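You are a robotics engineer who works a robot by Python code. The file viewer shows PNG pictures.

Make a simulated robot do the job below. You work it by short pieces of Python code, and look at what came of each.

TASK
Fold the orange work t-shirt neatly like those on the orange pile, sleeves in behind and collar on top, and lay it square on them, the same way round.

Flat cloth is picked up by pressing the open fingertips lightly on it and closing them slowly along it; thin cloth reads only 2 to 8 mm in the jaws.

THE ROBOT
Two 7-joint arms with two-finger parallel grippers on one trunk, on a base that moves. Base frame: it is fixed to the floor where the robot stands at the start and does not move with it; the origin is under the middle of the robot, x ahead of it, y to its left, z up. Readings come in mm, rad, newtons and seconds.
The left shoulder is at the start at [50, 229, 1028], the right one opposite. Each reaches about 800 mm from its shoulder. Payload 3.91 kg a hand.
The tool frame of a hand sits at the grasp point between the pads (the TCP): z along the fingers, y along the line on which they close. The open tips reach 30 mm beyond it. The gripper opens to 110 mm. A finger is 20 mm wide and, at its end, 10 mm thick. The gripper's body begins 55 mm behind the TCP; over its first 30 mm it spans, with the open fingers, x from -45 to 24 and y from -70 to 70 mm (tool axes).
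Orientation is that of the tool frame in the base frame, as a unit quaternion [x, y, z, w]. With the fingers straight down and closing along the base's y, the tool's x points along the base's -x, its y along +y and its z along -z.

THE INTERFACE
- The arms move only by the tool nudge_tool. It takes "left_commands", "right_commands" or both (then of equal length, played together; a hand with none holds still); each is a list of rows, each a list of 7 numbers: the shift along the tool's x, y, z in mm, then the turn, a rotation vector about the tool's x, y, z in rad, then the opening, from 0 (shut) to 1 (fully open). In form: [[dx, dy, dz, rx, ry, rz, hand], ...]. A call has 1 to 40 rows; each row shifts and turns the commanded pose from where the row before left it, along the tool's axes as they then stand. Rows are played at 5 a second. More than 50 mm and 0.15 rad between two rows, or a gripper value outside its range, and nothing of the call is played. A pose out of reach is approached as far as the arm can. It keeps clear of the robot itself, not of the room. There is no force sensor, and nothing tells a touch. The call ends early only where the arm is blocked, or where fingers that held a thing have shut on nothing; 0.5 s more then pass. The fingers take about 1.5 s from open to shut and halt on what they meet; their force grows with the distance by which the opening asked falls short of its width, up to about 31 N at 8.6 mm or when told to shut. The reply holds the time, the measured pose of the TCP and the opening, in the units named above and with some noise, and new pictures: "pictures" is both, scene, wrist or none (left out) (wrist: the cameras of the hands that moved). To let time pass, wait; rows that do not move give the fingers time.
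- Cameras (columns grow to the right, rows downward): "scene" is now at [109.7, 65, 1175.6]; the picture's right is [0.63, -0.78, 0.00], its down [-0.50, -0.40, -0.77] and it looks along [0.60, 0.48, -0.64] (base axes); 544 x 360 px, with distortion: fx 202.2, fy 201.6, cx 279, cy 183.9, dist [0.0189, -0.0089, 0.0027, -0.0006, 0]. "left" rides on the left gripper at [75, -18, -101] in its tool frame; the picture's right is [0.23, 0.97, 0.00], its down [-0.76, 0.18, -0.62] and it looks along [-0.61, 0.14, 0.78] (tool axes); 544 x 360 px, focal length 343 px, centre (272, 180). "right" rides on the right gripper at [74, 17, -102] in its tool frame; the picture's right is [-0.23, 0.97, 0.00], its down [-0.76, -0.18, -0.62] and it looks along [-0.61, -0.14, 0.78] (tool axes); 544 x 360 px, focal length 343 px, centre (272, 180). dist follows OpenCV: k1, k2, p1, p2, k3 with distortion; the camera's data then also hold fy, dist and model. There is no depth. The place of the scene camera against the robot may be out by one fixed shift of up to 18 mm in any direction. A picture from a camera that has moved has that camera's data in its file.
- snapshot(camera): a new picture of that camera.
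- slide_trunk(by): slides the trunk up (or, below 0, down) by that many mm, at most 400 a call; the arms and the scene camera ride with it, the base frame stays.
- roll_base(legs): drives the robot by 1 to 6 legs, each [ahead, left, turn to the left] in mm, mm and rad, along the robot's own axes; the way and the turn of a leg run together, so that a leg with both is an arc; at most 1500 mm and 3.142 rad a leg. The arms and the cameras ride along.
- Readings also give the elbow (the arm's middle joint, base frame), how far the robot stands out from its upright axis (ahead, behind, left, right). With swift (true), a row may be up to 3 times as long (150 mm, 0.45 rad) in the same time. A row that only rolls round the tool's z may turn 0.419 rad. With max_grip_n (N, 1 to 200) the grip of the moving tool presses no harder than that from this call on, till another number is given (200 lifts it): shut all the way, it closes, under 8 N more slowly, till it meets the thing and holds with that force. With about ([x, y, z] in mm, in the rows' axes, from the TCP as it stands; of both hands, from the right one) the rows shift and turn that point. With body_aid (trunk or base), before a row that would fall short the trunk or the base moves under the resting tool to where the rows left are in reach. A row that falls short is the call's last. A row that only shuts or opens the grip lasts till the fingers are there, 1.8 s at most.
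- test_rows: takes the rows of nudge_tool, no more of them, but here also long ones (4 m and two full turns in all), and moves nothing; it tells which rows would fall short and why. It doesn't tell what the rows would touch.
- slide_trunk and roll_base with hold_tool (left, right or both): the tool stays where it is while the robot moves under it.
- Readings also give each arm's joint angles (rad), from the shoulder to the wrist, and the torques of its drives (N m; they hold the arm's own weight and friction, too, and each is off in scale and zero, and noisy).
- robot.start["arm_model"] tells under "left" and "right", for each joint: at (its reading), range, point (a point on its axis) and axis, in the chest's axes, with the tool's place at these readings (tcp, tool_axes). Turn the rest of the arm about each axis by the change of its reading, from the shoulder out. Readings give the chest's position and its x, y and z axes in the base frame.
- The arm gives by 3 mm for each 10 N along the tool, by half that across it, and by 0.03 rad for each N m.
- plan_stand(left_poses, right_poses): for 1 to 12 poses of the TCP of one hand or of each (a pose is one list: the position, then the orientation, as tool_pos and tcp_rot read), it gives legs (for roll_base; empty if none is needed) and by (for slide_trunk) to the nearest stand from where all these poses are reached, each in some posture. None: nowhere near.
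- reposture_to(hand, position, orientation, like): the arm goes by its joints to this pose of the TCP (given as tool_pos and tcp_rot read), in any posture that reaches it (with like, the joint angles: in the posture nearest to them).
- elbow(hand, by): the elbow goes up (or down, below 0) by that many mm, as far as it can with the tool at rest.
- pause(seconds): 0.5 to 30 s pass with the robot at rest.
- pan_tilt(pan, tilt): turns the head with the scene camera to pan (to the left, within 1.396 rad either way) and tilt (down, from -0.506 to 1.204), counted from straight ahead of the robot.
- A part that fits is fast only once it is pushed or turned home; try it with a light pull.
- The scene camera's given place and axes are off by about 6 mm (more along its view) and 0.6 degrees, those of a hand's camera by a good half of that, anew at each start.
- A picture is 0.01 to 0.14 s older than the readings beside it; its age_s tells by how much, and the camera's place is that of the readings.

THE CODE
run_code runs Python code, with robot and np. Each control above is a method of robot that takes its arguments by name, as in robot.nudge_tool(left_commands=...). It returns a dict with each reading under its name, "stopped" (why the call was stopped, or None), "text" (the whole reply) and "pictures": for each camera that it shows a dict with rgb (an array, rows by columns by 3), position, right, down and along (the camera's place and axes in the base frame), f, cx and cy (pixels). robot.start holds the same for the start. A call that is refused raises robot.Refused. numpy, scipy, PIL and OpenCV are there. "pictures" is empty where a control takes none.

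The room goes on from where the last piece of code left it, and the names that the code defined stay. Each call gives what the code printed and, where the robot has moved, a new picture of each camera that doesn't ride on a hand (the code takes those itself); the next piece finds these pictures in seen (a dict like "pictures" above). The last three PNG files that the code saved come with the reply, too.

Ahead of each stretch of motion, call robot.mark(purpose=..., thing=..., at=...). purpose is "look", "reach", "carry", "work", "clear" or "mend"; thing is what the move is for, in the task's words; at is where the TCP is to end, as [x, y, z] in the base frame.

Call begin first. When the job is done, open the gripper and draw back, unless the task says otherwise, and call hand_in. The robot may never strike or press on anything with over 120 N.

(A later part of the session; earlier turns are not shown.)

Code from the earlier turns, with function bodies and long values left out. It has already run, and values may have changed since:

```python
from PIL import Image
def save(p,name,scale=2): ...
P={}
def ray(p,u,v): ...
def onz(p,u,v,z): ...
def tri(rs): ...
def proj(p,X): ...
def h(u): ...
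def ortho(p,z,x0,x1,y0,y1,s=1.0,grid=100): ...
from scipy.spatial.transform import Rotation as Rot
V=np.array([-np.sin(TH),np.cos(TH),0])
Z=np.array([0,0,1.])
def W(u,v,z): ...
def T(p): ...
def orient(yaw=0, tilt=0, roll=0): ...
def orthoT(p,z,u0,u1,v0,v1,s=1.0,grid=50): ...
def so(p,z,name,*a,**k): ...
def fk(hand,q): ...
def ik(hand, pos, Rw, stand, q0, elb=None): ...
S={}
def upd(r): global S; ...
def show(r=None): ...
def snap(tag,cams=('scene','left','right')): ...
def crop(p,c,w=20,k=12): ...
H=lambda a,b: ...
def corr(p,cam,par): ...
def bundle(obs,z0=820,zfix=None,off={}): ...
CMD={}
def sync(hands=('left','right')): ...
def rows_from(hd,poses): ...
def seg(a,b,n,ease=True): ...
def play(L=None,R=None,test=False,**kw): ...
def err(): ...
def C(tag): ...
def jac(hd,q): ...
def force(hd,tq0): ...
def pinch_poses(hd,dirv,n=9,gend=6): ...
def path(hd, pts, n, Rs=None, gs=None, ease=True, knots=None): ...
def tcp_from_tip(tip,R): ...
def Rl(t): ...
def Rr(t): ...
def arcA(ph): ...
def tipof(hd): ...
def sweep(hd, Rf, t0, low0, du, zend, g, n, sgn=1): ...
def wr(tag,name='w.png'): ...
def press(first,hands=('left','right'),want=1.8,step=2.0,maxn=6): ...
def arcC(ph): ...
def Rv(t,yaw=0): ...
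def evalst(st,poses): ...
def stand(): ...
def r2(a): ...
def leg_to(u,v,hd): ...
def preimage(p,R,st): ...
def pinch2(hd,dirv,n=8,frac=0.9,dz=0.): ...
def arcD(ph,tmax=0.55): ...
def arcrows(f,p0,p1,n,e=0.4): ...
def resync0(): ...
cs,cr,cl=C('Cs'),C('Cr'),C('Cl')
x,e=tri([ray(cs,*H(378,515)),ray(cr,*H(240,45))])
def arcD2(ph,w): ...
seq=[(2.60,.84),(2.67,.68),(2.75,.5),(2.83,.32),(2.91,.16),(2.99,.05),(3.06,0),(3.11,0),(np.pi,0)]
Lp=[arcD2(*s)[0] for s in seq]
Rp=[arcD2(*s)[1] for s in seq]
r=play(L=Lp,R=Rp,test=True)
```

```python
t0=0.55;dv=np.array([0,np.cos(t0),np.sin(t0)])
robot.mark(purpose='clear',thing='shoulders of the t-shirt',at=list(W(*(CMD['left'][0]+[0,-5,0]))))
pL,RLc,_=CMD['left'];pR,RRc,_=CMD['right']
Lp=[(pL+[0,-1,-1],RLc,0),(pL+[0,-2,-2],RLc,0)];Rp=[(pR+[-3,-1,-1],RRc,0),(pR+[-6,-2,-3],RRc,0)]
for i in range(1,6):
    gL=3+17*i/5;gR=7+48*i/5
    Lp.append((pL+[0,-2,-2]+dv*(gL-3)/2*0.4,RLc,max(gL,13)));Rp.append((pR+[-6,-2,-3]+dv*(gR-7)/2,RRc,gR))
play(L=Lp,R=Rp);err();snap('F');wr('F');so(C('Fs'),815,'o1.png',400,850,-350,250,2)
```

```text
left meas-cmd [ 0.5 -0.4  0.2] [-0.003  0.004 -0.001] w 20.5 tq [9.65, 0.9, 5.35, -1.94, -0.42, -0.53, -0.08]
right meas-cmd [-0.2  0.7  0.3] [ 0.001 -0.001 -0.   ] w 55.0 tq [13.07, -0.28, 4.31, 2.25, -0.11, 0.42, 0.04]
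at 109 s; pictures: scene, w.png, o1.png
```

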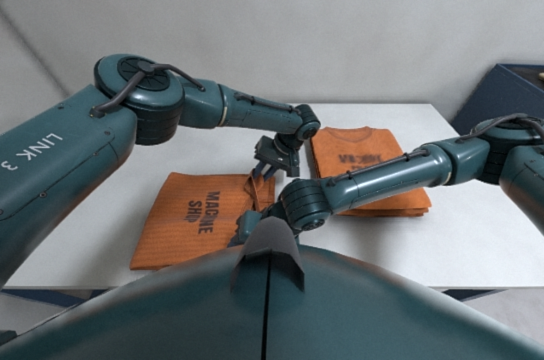

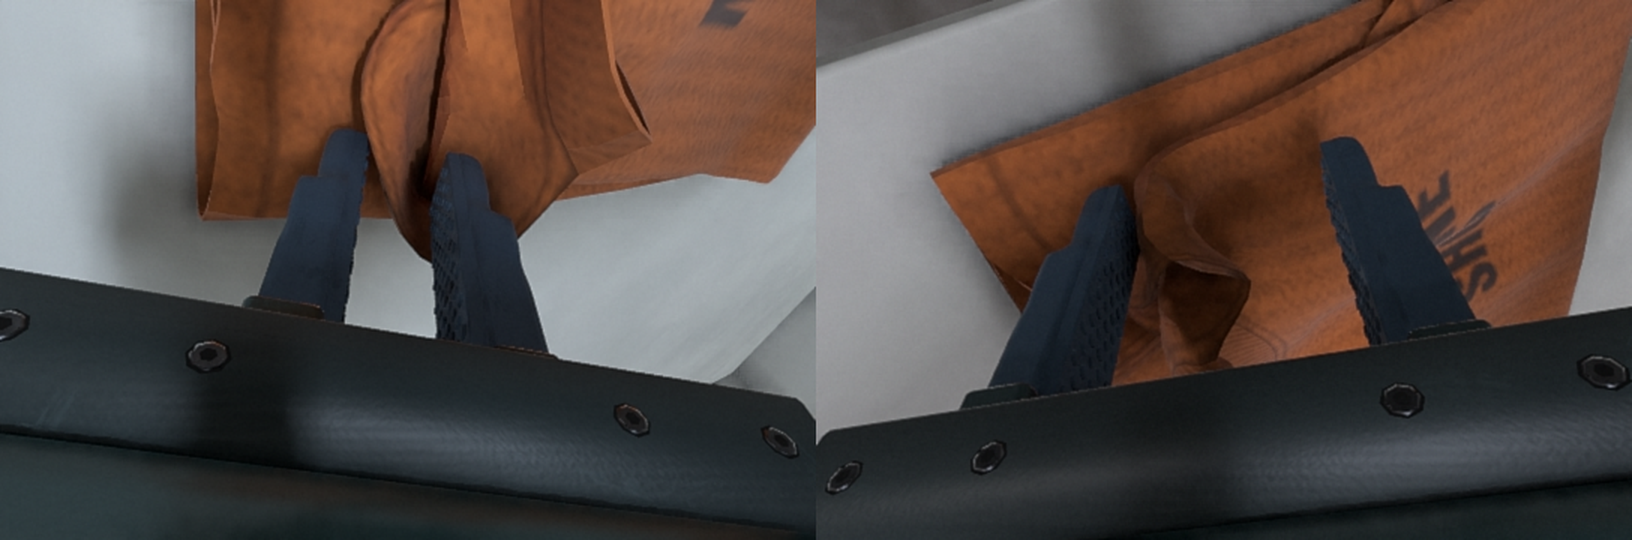

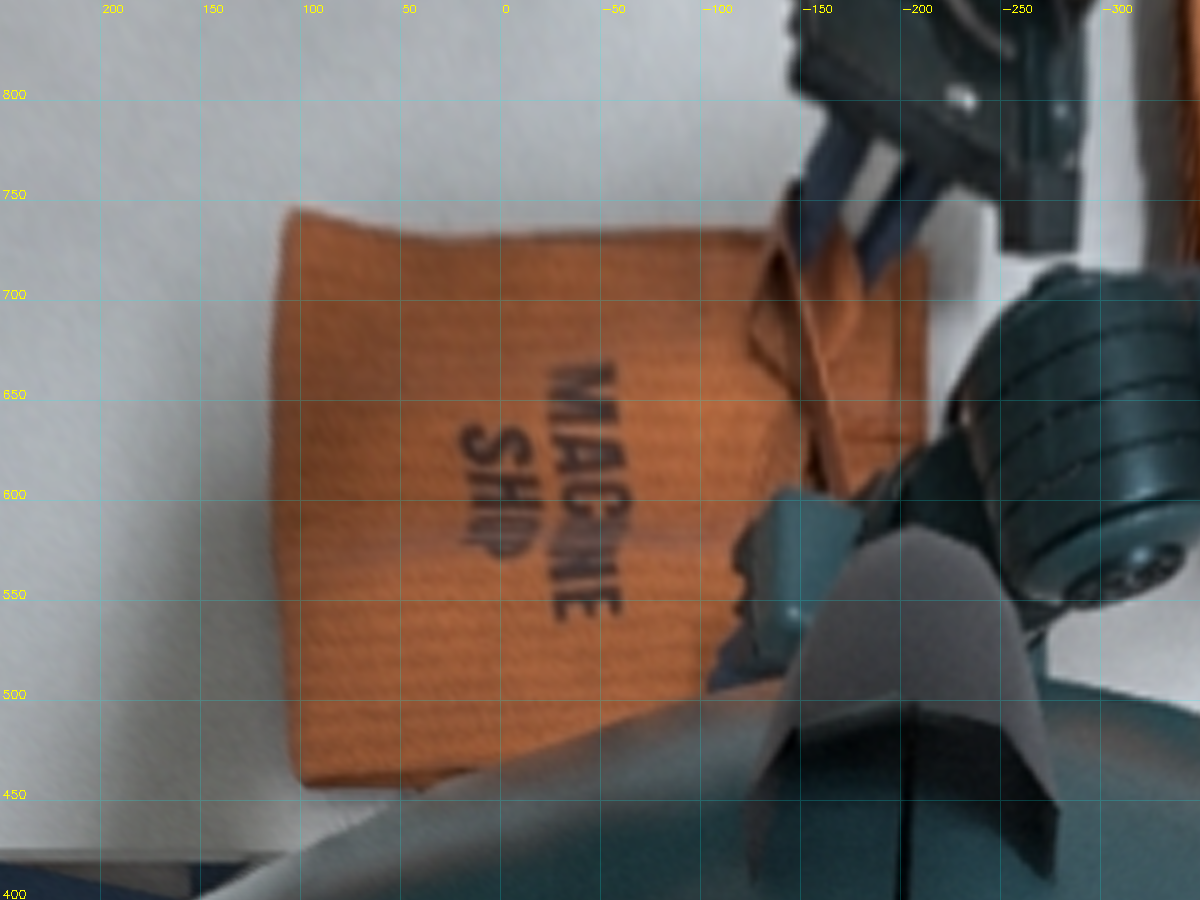

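```python
def tpath(hd,tips,Rs,gs,n,ease=True):
    # path given for the fingertip point
    p0,R0_,g0=CMD[hd];t0_=tipof(hd);CMD[hd]=[t0_,R0_,g0]
    o=path(hd,tips,n,Rs=Rs,gs=gs,ease=ease);CMD[hd]=[p0,R0_,g0]
    return [(tcp_from_tip(p,R),R,g) for p,R,g in o]
print(tipof('left'),tipof('right'))
Lp=tpath('left',[(705,-195,836),(705,-240,846)],[Rv(.5),Rv(.25)],[20,20],12)
Rp=tpath('right',[(488,-163,833),(490,-200,824),(490,-252,822)],[Rv(.25),Rv(0),Rv(0)],[55,55,55],12)
robot.mark(purpose='work',thing='smooth the collar edge down',at=list(W(*Rp[-1][0])))
r=play(L=Lp,R=Rp,test=True)
if 'every row' in r['text']:
    play(L=Lp,R=Rp);err();snap('G');wr('G');so(C('Gs'),815,'o1.png',400,850,-350,250,2)
```

```text
[ 705.    -162.101  828.777] [ 486.    -144.539  840.544]
every row is in reach
left meas-cmd [-0.5  0.2  0. ] [ 0.002 -0.004  0.002] w 20.5 tq [9.44, 0.36, 6.63, -1.77, -0.29, -0.22, -0.14]
right meas-cmd [-0.6 -0.2  0.3] [ 0.002  0.002 -0.002] w 55.0 tq [13.68, -0.76, 3.99, 0.95, 0.11, -0.04, 0.03]
at 112 s; pictures: scene, w.png, o1.png
```

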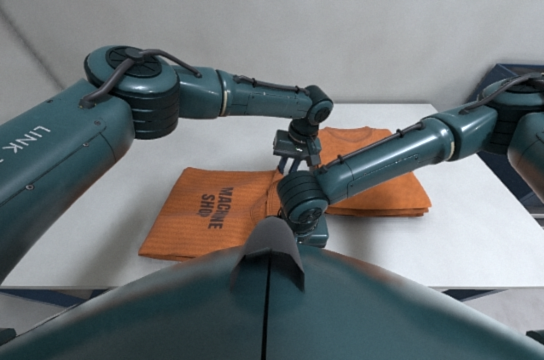

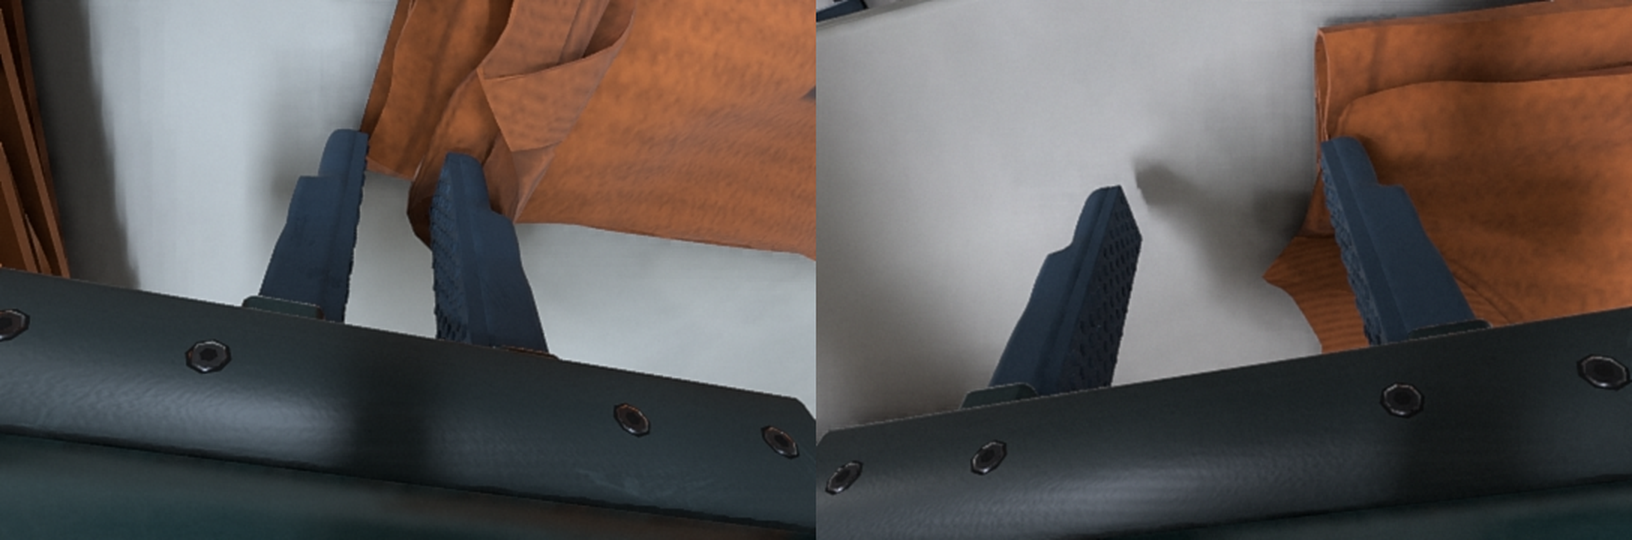

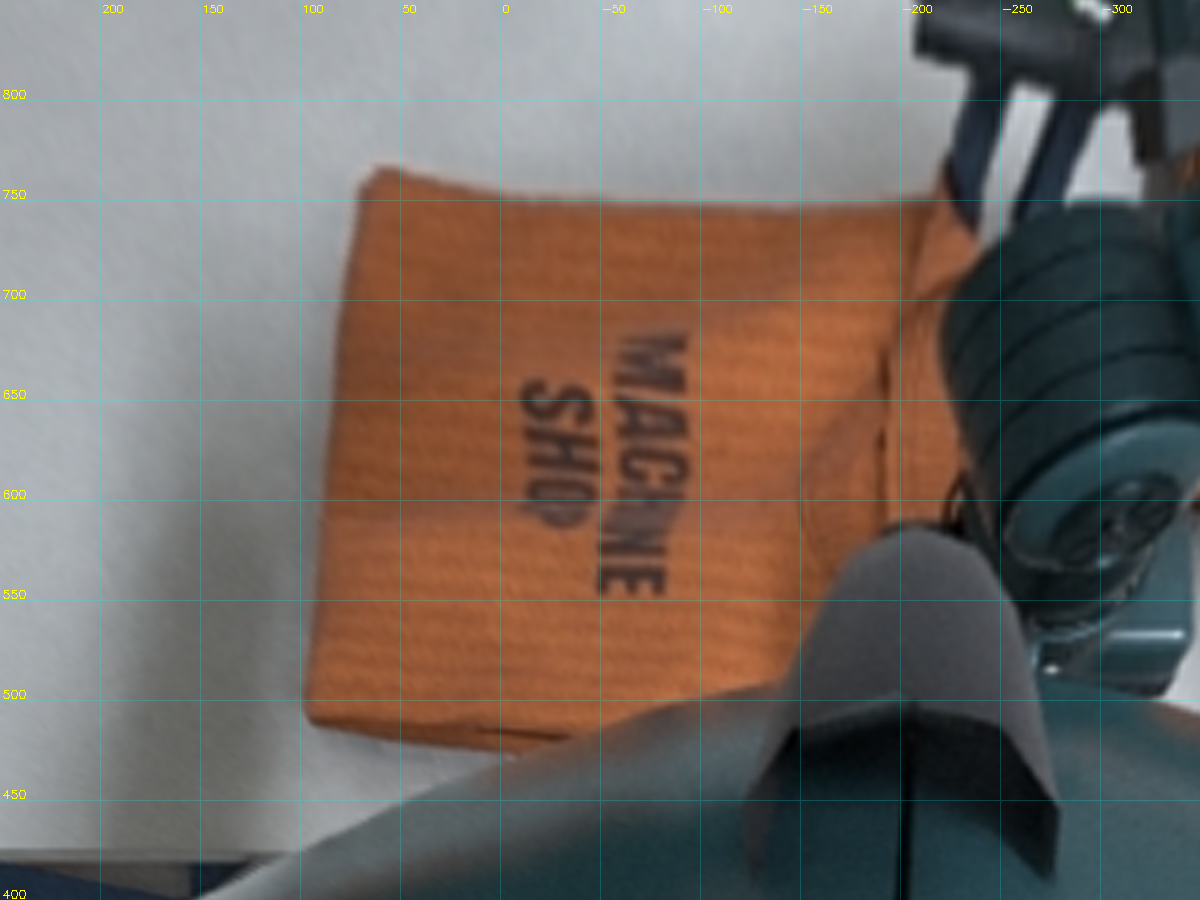

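```python
def zoom(p,r0,r1,c0,c1,k,name,g=0.7): Image.fromarray(p['rgb'][r0:r1,c0:c1]).resize(((c1-c0)*k,(r1-r0)*k),Image.BICUBIC).point(lambda x:min(255,int(255*(x/255)**g))).save(name)
zoom(P['Gl'],0,230,170,460,4,'l.png');zoom(P['Gs'],130,230,220,340,9,'s.png');zoom(P['Fl'],0,230,170,460,4,'l0.png')
```

```text
at 112 s; pictures: l.png, s.png, l0.png
```

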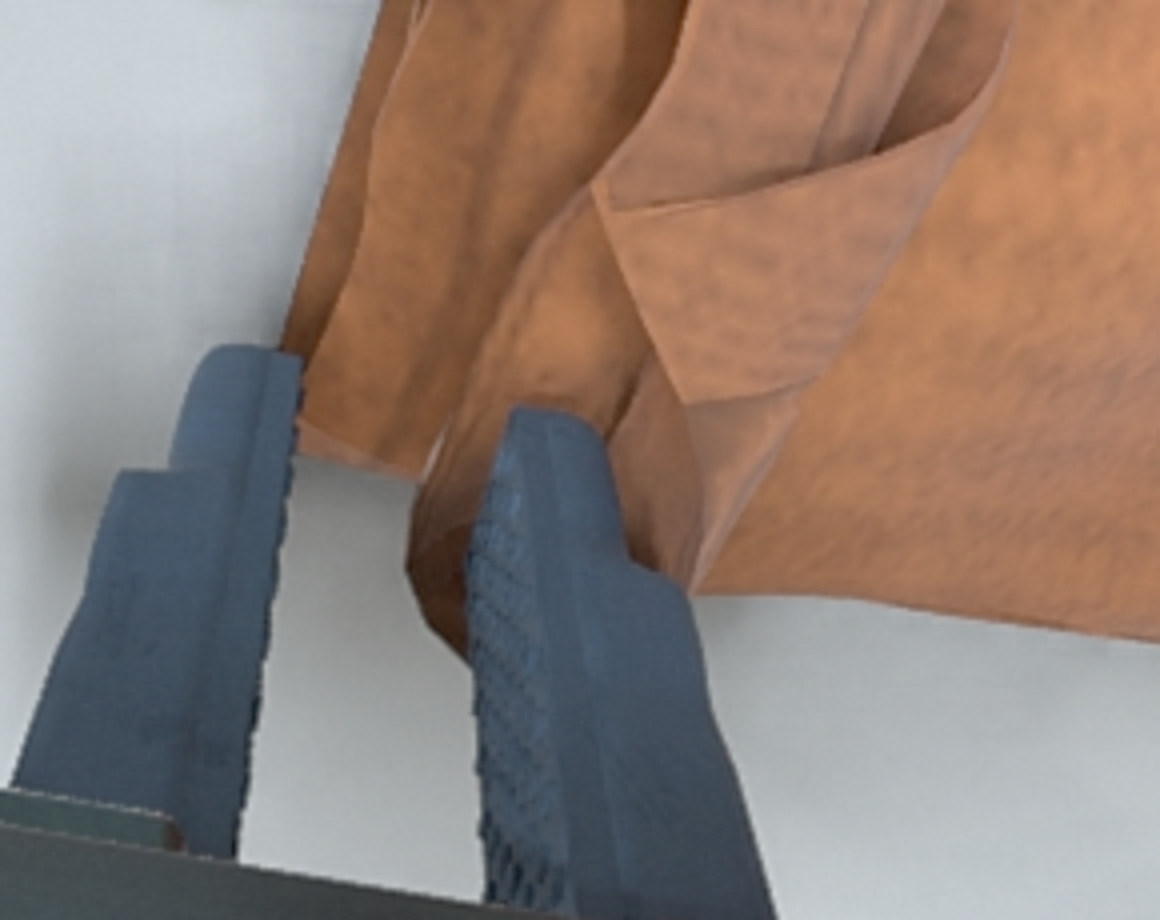

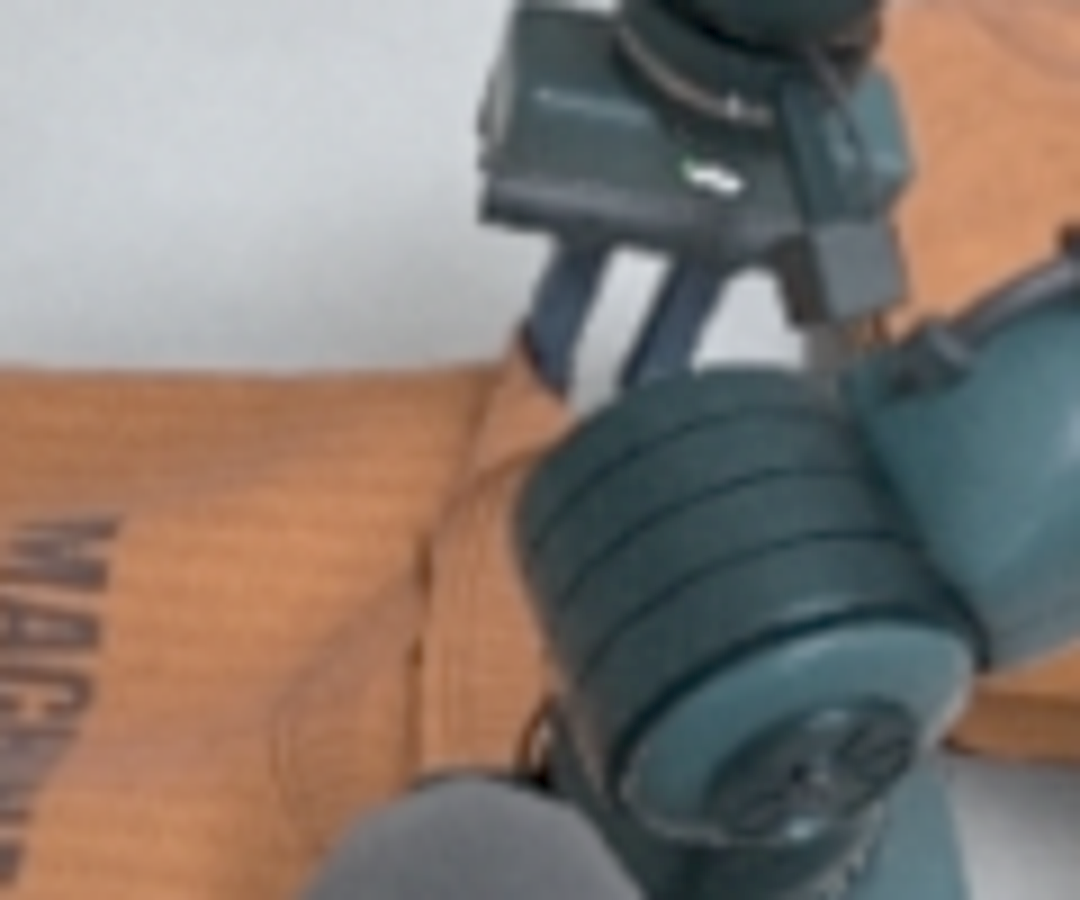

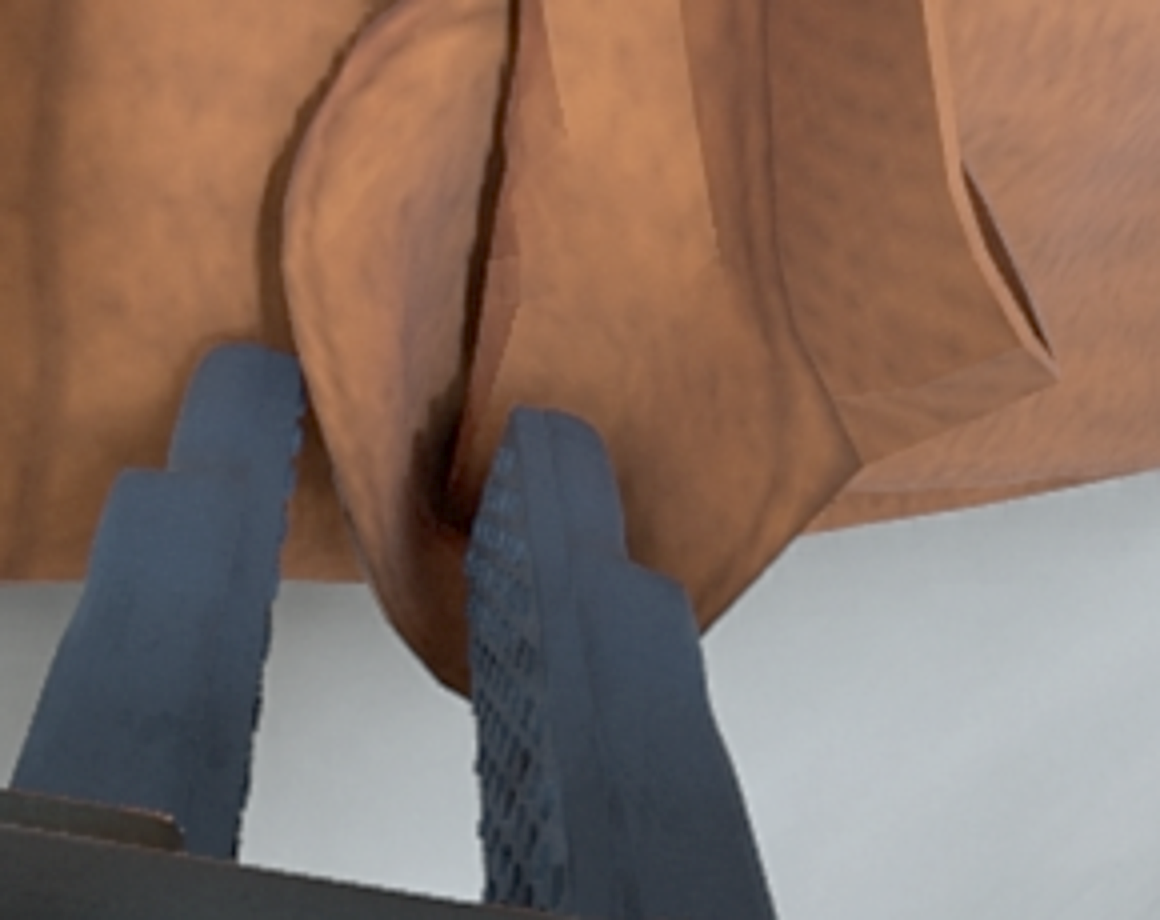

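```python
Lp=tpath('left',[(695,-238,848),(680,-238,856)],[Rv(.08),Rv(-.1)],[20,20],6)
robot.mark(purpose='mend',thing='free the finger from the shoulder corner',at=list(W(*Lp[-1][0])))
r=play(L=Lp,test=True)
if 'every row' in r['text']:
    play(L=Lp);err();snap('H');zoom(P['Hl'],0,260,100,480,3,'l.png');so(C('Hs'),815,'o1.png',400,850,-350,250,2)
```

```text
every row is in reach
left meas-cmd [-0.5 -0.8  0.2] [-0.    -0.001  0.002] w 20.5 tq [9.13, 1.2, 8.89, -0.51, 0.12, 0.1, -0.11]
right meas-cmd [-0.7 -0.   0.2] [ 0.     0.002 -0.002] w 55.0 tq [13.71, -0.59, 3.98, 1.22, 0.03, -0.02, 0.07]
at 113 s; pictures: scene, l.png, o1.png
```

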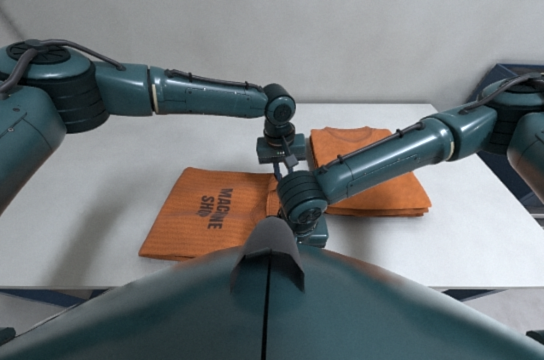

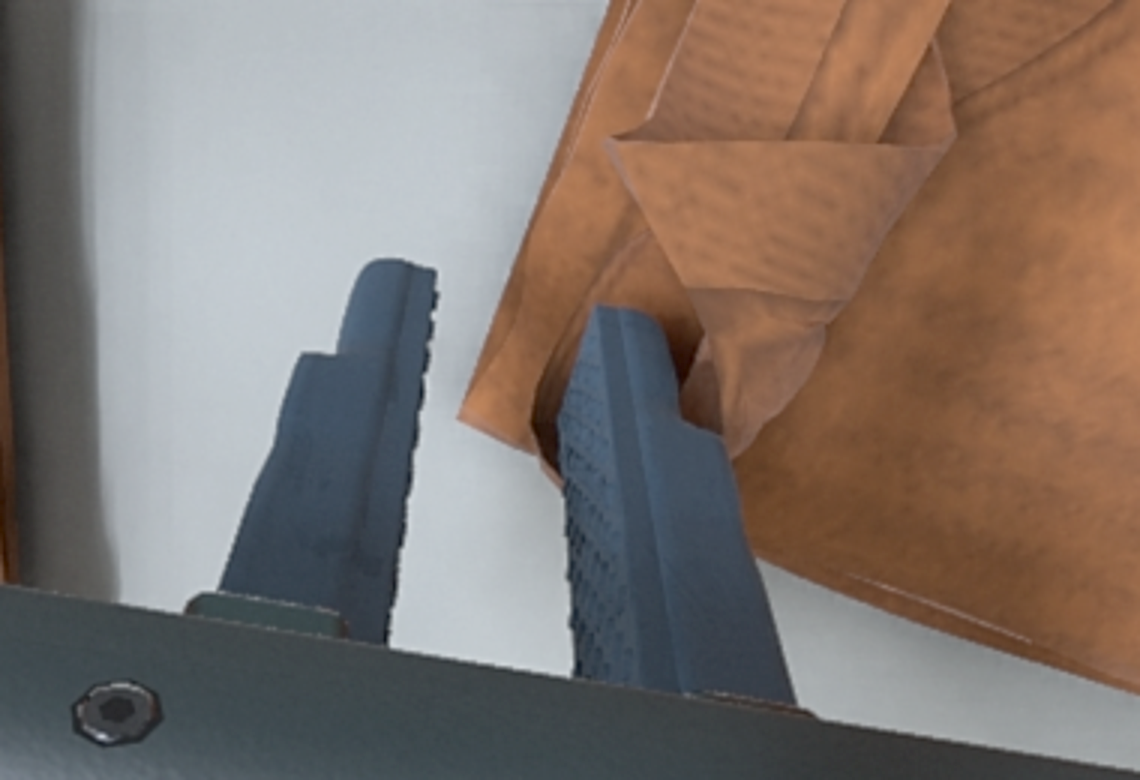

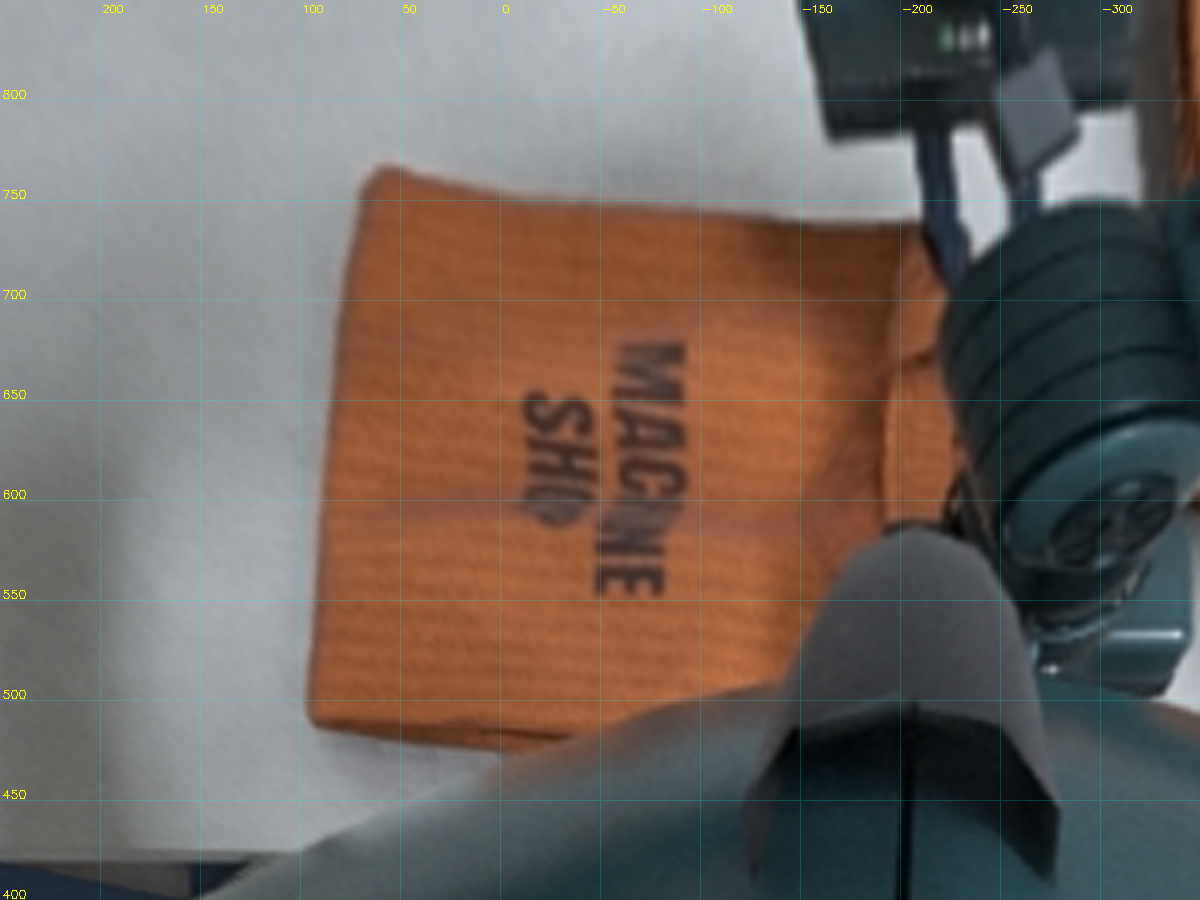

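```python
Lp=tpath('left',[(690,-236,875),(700,-232,915)],[Rv(-.05),Rv(0)],[20,20],5)
robot.mark(purpose='mend',thing='free the finger from the shoulder corner',at=list(W(*Lp[-1][0])))
play(L=Lp);err();snap('I');zoom(P['Il'],0,260,100,480,3,'l.png');zoom(P['Is'],100,230,200,340,8,'s.png')
```

```text
left meas-cmd [-0.8 -0.7 -0.3] [-0.005 -0.003  0.002] w 20.5 tq [9.88, 1.77, 8.23, -1.33, -0.03, -0.11, -0.1]
right meas-cmd [-0.6  0.2  0.3] [ 0.     0.002 -0.002] w 55.0 tq [13.27, -0.14, 3.95, 1.2, 0.03, -0.02, 0.05]
at 115 s; pictures: scene, l.png, s.png
```

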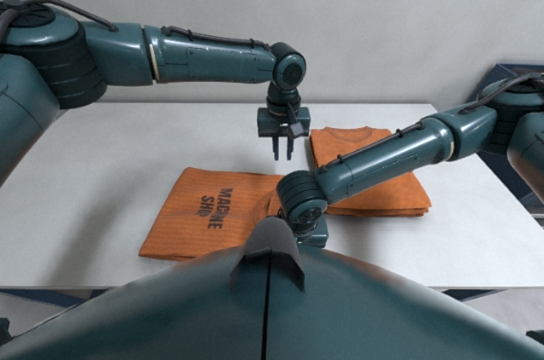

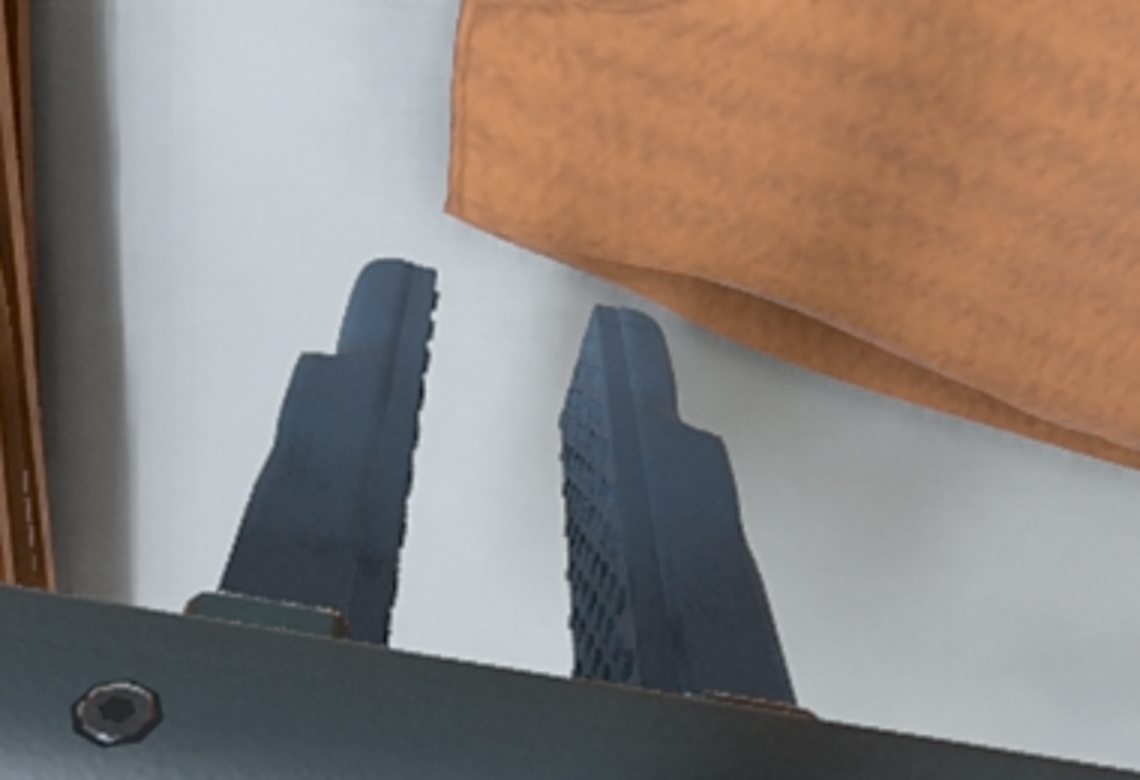

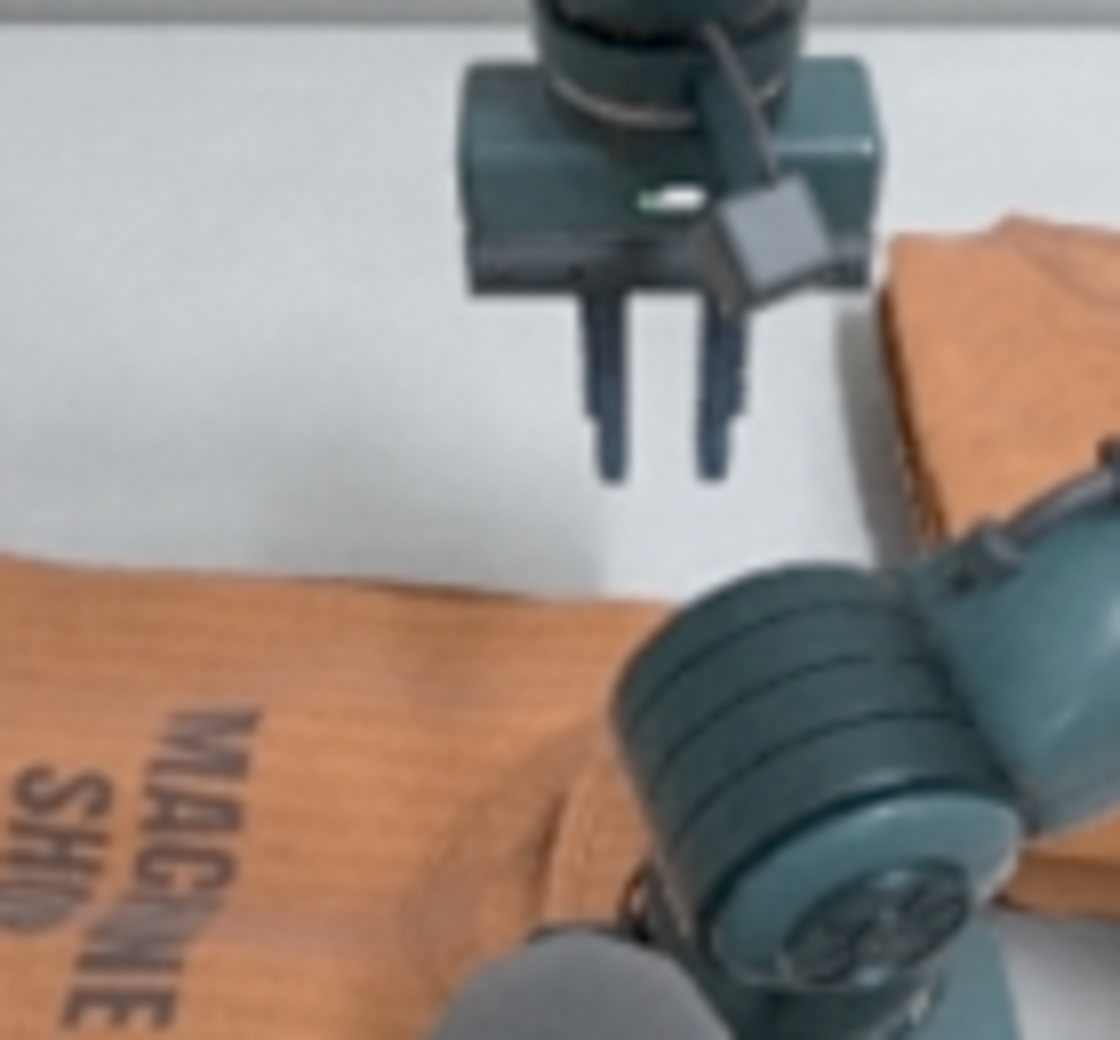

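```python
Rp=tpath('right',[(488,-245,850),(492,-205,885)],[Rv(0),Rv(0)],[60,60],5)
robot.mark(purpose='reach',thing='collar end of the folded t-shirt',at=list(W(*Rp[-1][0])))
play(R=Rp);err();snap('J');wr('J')
a=orthoT(C('Jl'),812,600,820,-320,-80,2.8,grid=20);b=orthoT(C('Jr'),812,420,640,-320,-80,2.8,grid=20)
Image.fromarray(np.hstack([a,b])).save('o3.png');so(C('Js'),815,'o1.png',400,850,-350,250,2)
```

```text
left meas-cmd [-0.7 -0.7 -0.4] [-0.005 -0.003  0.002] w 20.5 tq [9.99, 1.6, 8.26, -0.91, -0.09, -0.06, -0.06]
right meas-cmd [-0.4 -0.4  0.6] [ 0.     0.002 -0.002] w 60.0 tq [13.29, -0.56, 4.09, 0.16, -0.04, 0.09, 0.11]
at 116 s; pictures: scene, w.png, o3.png, o1.png
```

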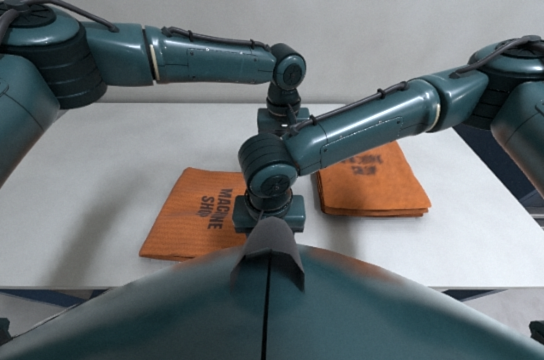

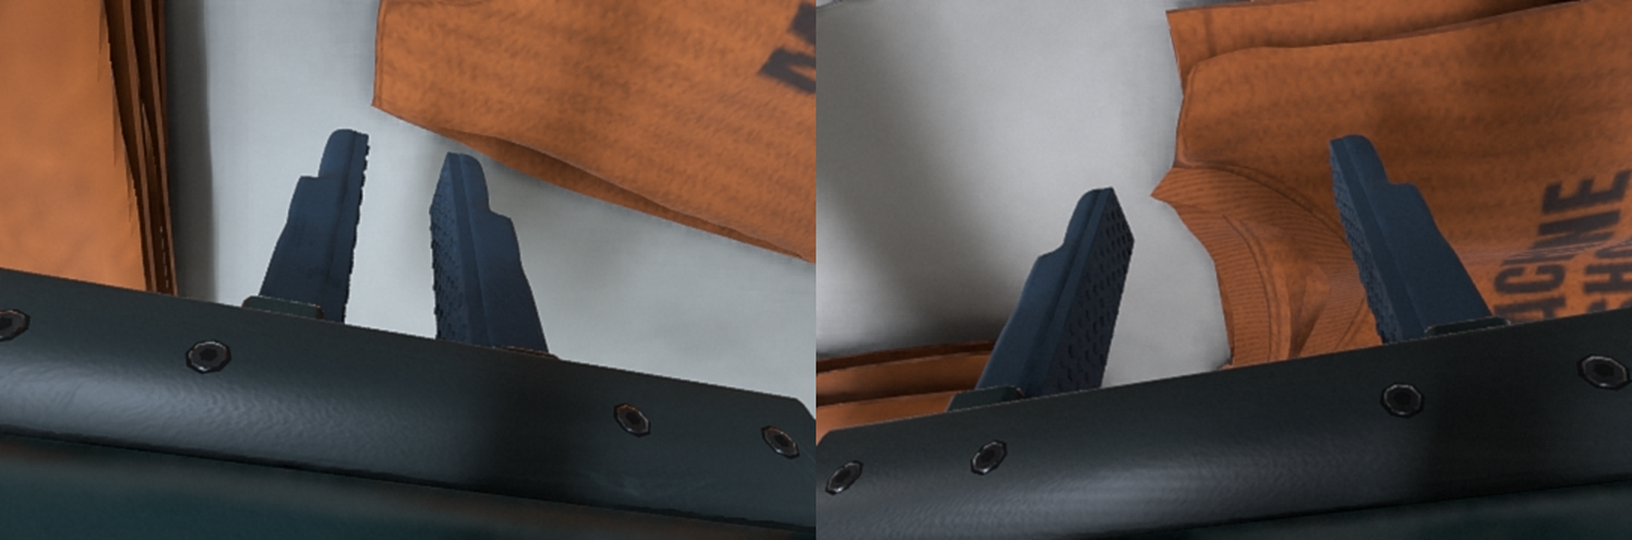

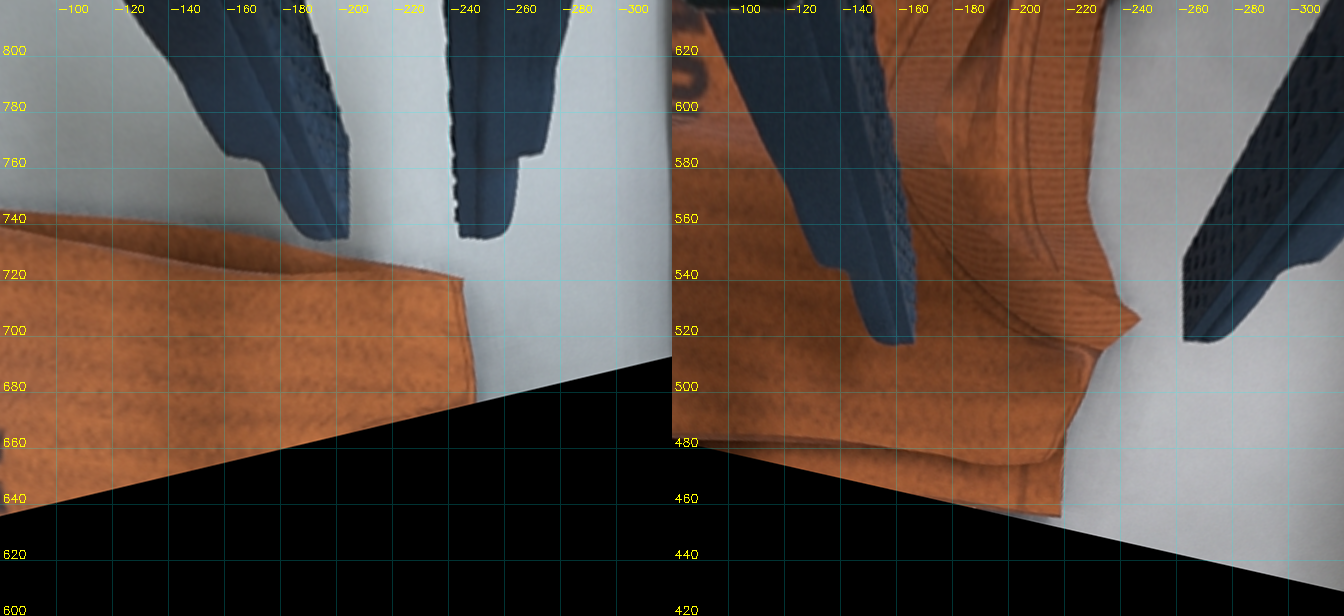

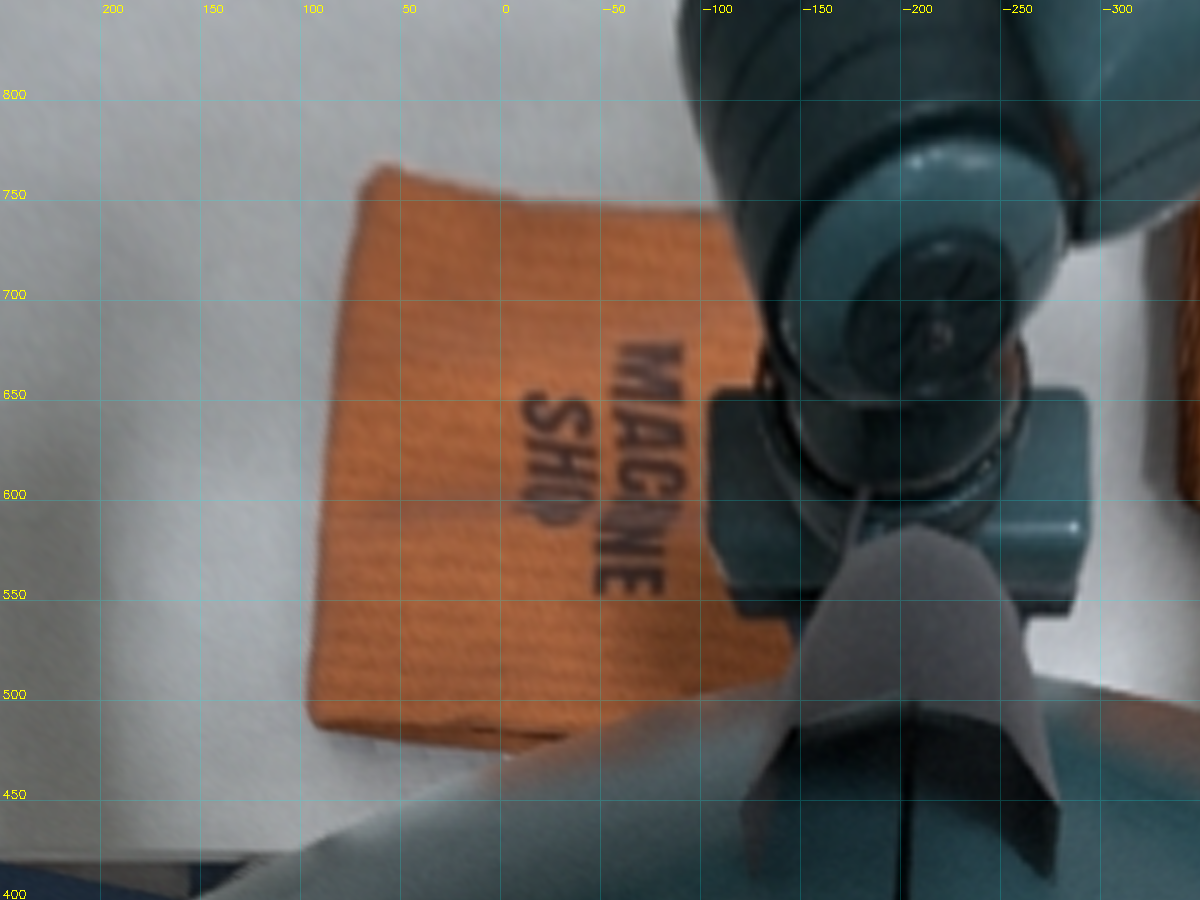

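```python
ims=[orthoT(C(k),846,560,1000,-660,-300,1.5,grid=20) for k in ['as','ns','Cs']]
Image.fromarray(np.hstack(ims)).save('o1.png')
a=orthoT(C('Hl'),806,600,820,-400,-120,2.8,grid=20);b=orthoT(C('Jl'),846,600,880,-440,-200,2.2,grid=20)
Image.fromarray(np.hstack([a[:616],b[:616]])).save('o3.png')
def RE(yaw,t=0): return Rot.from_rotvec(Z*yaw)*Rv(t)
hang=[((600,-374,1175),RE(np.pi/2,0),0),((600,-582,1175),RE(np.pi/2,0),0)]
for cz in [1160,1200,1240]:
  for i,hd in enumerate(['left','right']):
    q=np.array(S[hd+'_joint angles']);q[6]+=1.0*(1 if i==0 else -1)
    for p,t in [((600,0,1175),0),((600,0,1175),-.3),((740,0,1030),0),((890,0,885),0),((880,0,885),0.15)]:
        q,e,el=ik(hd,(p[0],hang[i][0][1],p[2]),RE(np.pi/2,t),(290,-478,0,cz),q);print(cz,hd,p,t,q.round(2),round(e,1),el.round())
```

```text
1160 left (600, 0, 1175) 0 [ 2.33  0.63 -1.68  2.04  2.27 -1.61  2.96] 0.0 [ 531.  -83. 1340.]
1160 left (600, 0, 1175) -0.3 [ 2.66  0.62 -1.91  2.21  2.18 -1.34  2.98] 0.0 [ 467.  -85. 1391.]
1160 left (740, 0, 1030) 0 [ 2.14  0.45 -2.12  1.74  2.06 -1.25  2.64] 0.0 [ 587. -131. 1307.]
1160 left (890, 0, 885) 0 [ 1.65  0.14 -2.15  0.87  2.02 -1.21  2.19] 0.0 [ 649. -224. 1174.]
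1160 left (880, 0, 885) 0.15 [ 1.59  0.07 -2.12  0.68  2.1  -1.39  2.08] 0.0 [ 651. -244. 1157.]
1160 right (600, 0, 1175) 0 [ 1.93  0.59 -1.22  2.04  2.11 -1.89  0.02] 0.0 [ 589. -863. 1260.]
1160 right (600, 0, 1175) -0.3 [ 1.99  0.61 -1.21  2.21  1.92 -1.85  0.1 ] 0.0 [ 579. -869. 1274.]
1160 right (740, 0, 1030) 0 [ 1.65  0.55 -1.48  1.74  1.66 -1.69 -0.37] 0.0 [ 614. -852. 1183.]
1160 right (890, 0, 885) 0 [ 1.43  0.21 -1.61  0.87  1.51 -1.43 -0.9 ] 0.0 [ 645. -751. 1117.]
1160 right (880, 0, 885) 0.15 [ 1.42  0.12 -1.58  0.68  1.58 -1.56 -1.01] 0.0 [ 647. -724. 1114.]
1200 left (600, 0, 1175) 0 [ 2.3   0.64 -1.75  2.12  2.21 -1.51  2.98] 0.0 [ 537.  -80. 1371.]
1200 left (600, 0, 1175) -0.3 [ 2.76  0.54 -2.1   2.3   2.17 -1.13  2.98] 0.0 [ 452. -104. 1451.]
1200 left (740, 0, 1030) 0 [ 2.17  0.37 -2.28  1.76  2.09 -1.08  2.62] 0.0 [ 591. -150. 1354.]
1200 left (890, 0, 885) 0 [ 1.6   0.08 -2.26  0.8   2.11 -1.12  2.15] 0.0 [ 650. -239. 1196.]
1200 left (880, 0, 885) 0.15 [ 1.53  0.02 -2.22  0.58  2.19 -1.33  2.02] 0.0 [ 649. -260. 1174.]
1200 right (600, 0, 1175) 0 [ 1.88  0.62 -1.29  2.12  2.04 -1.81  0.02] 0.0 [ 589. -872. 1285.]
1200 right (600, 0, 1175) -0.3 [ 1.94  0.63 -1.29  2.3   1.83 -1.77  0.13] 0.0 [ 581. -875. 1300.]
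1200 right (740, 0, 1030) 0 [ 1.61  0.56 -1.55  1.76  1.61 -1.6  -0.37] 0.0 [ 613. -854. 1210.]
1200 right (890, 0, 885) 0 [ 1.38  0.17 -1.64  0.8   1.5  -1.36 -0.93] 0.0 [ 643. -741. 1139.]
1200 right (880, 0, 885) 0.15 [ 1.36  0.08 -1.61  0.58  1.58 -1.5  -1.06] 0.0 [ 644. -711. 1135.]
1240 left (600, 0, 1175) 0 [ 2.32  0.62 -1.89  2.19  2.15 -1.37  2.98] 0.0 [ 537.  -85. 1415.]
1240 left (600, 0, 1175) -0.3 [ 2.84  0.41 -2.29  2.37  2.17 -0.88  2.98] 0.0 [ 438. -141. 1514.]
1240 left (740, 0, 1030) 0 [ 2.16  0.28 -2.43  1.76  2.15 -0.91  2.59] 0.0 [ 598. -176. 1396.]
1240 left (890, 0, 885) 0 [ 1.52  0.02 -2.37  0.69  2.21 -1.06  2.08] 0.0 [ 649. -256. 1211.]
1240 left (880, 0, 885) 0.15 [ 1.42 -0.06 -2.32  0.41  2.28 -1.3   1.94] 0.0 [ 643. -283. 1181.]
1240 right (600, 0, 1175) 0 [ 1.84  0.65 -1.38  2.19  1.95 -1.72  0.03] 0.0 [ 589. -878. 1313.]
1240 right (600, 0, 1175) -0.3 [ 1.9   0.65 -1.38  2.37  1.73 -1.7   0.17] 0.0 [ 584. -878. 1327.]
1240 right (740, 0, 1030) 0 [ 1.56  0.56 -1.63  1.76  1.55 -1.51 -0.37] 0.0 [ 613. -854. 1237.]
1240 right (890, 0, 885) 0 [ 1.31  0.12 -1.67  0.69  1.51 -1.29 -0.98] 0.0 [ 639. -725. 1159.]
1240 right (880, 0, 885) 0.15 [ 1.3  -0.01 -1.63  0.41  1.58 -1.43 -1.15] 0.0 [ 638. -685. 1155.]
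at 116 s; pictures: o1.png, o3.png
```

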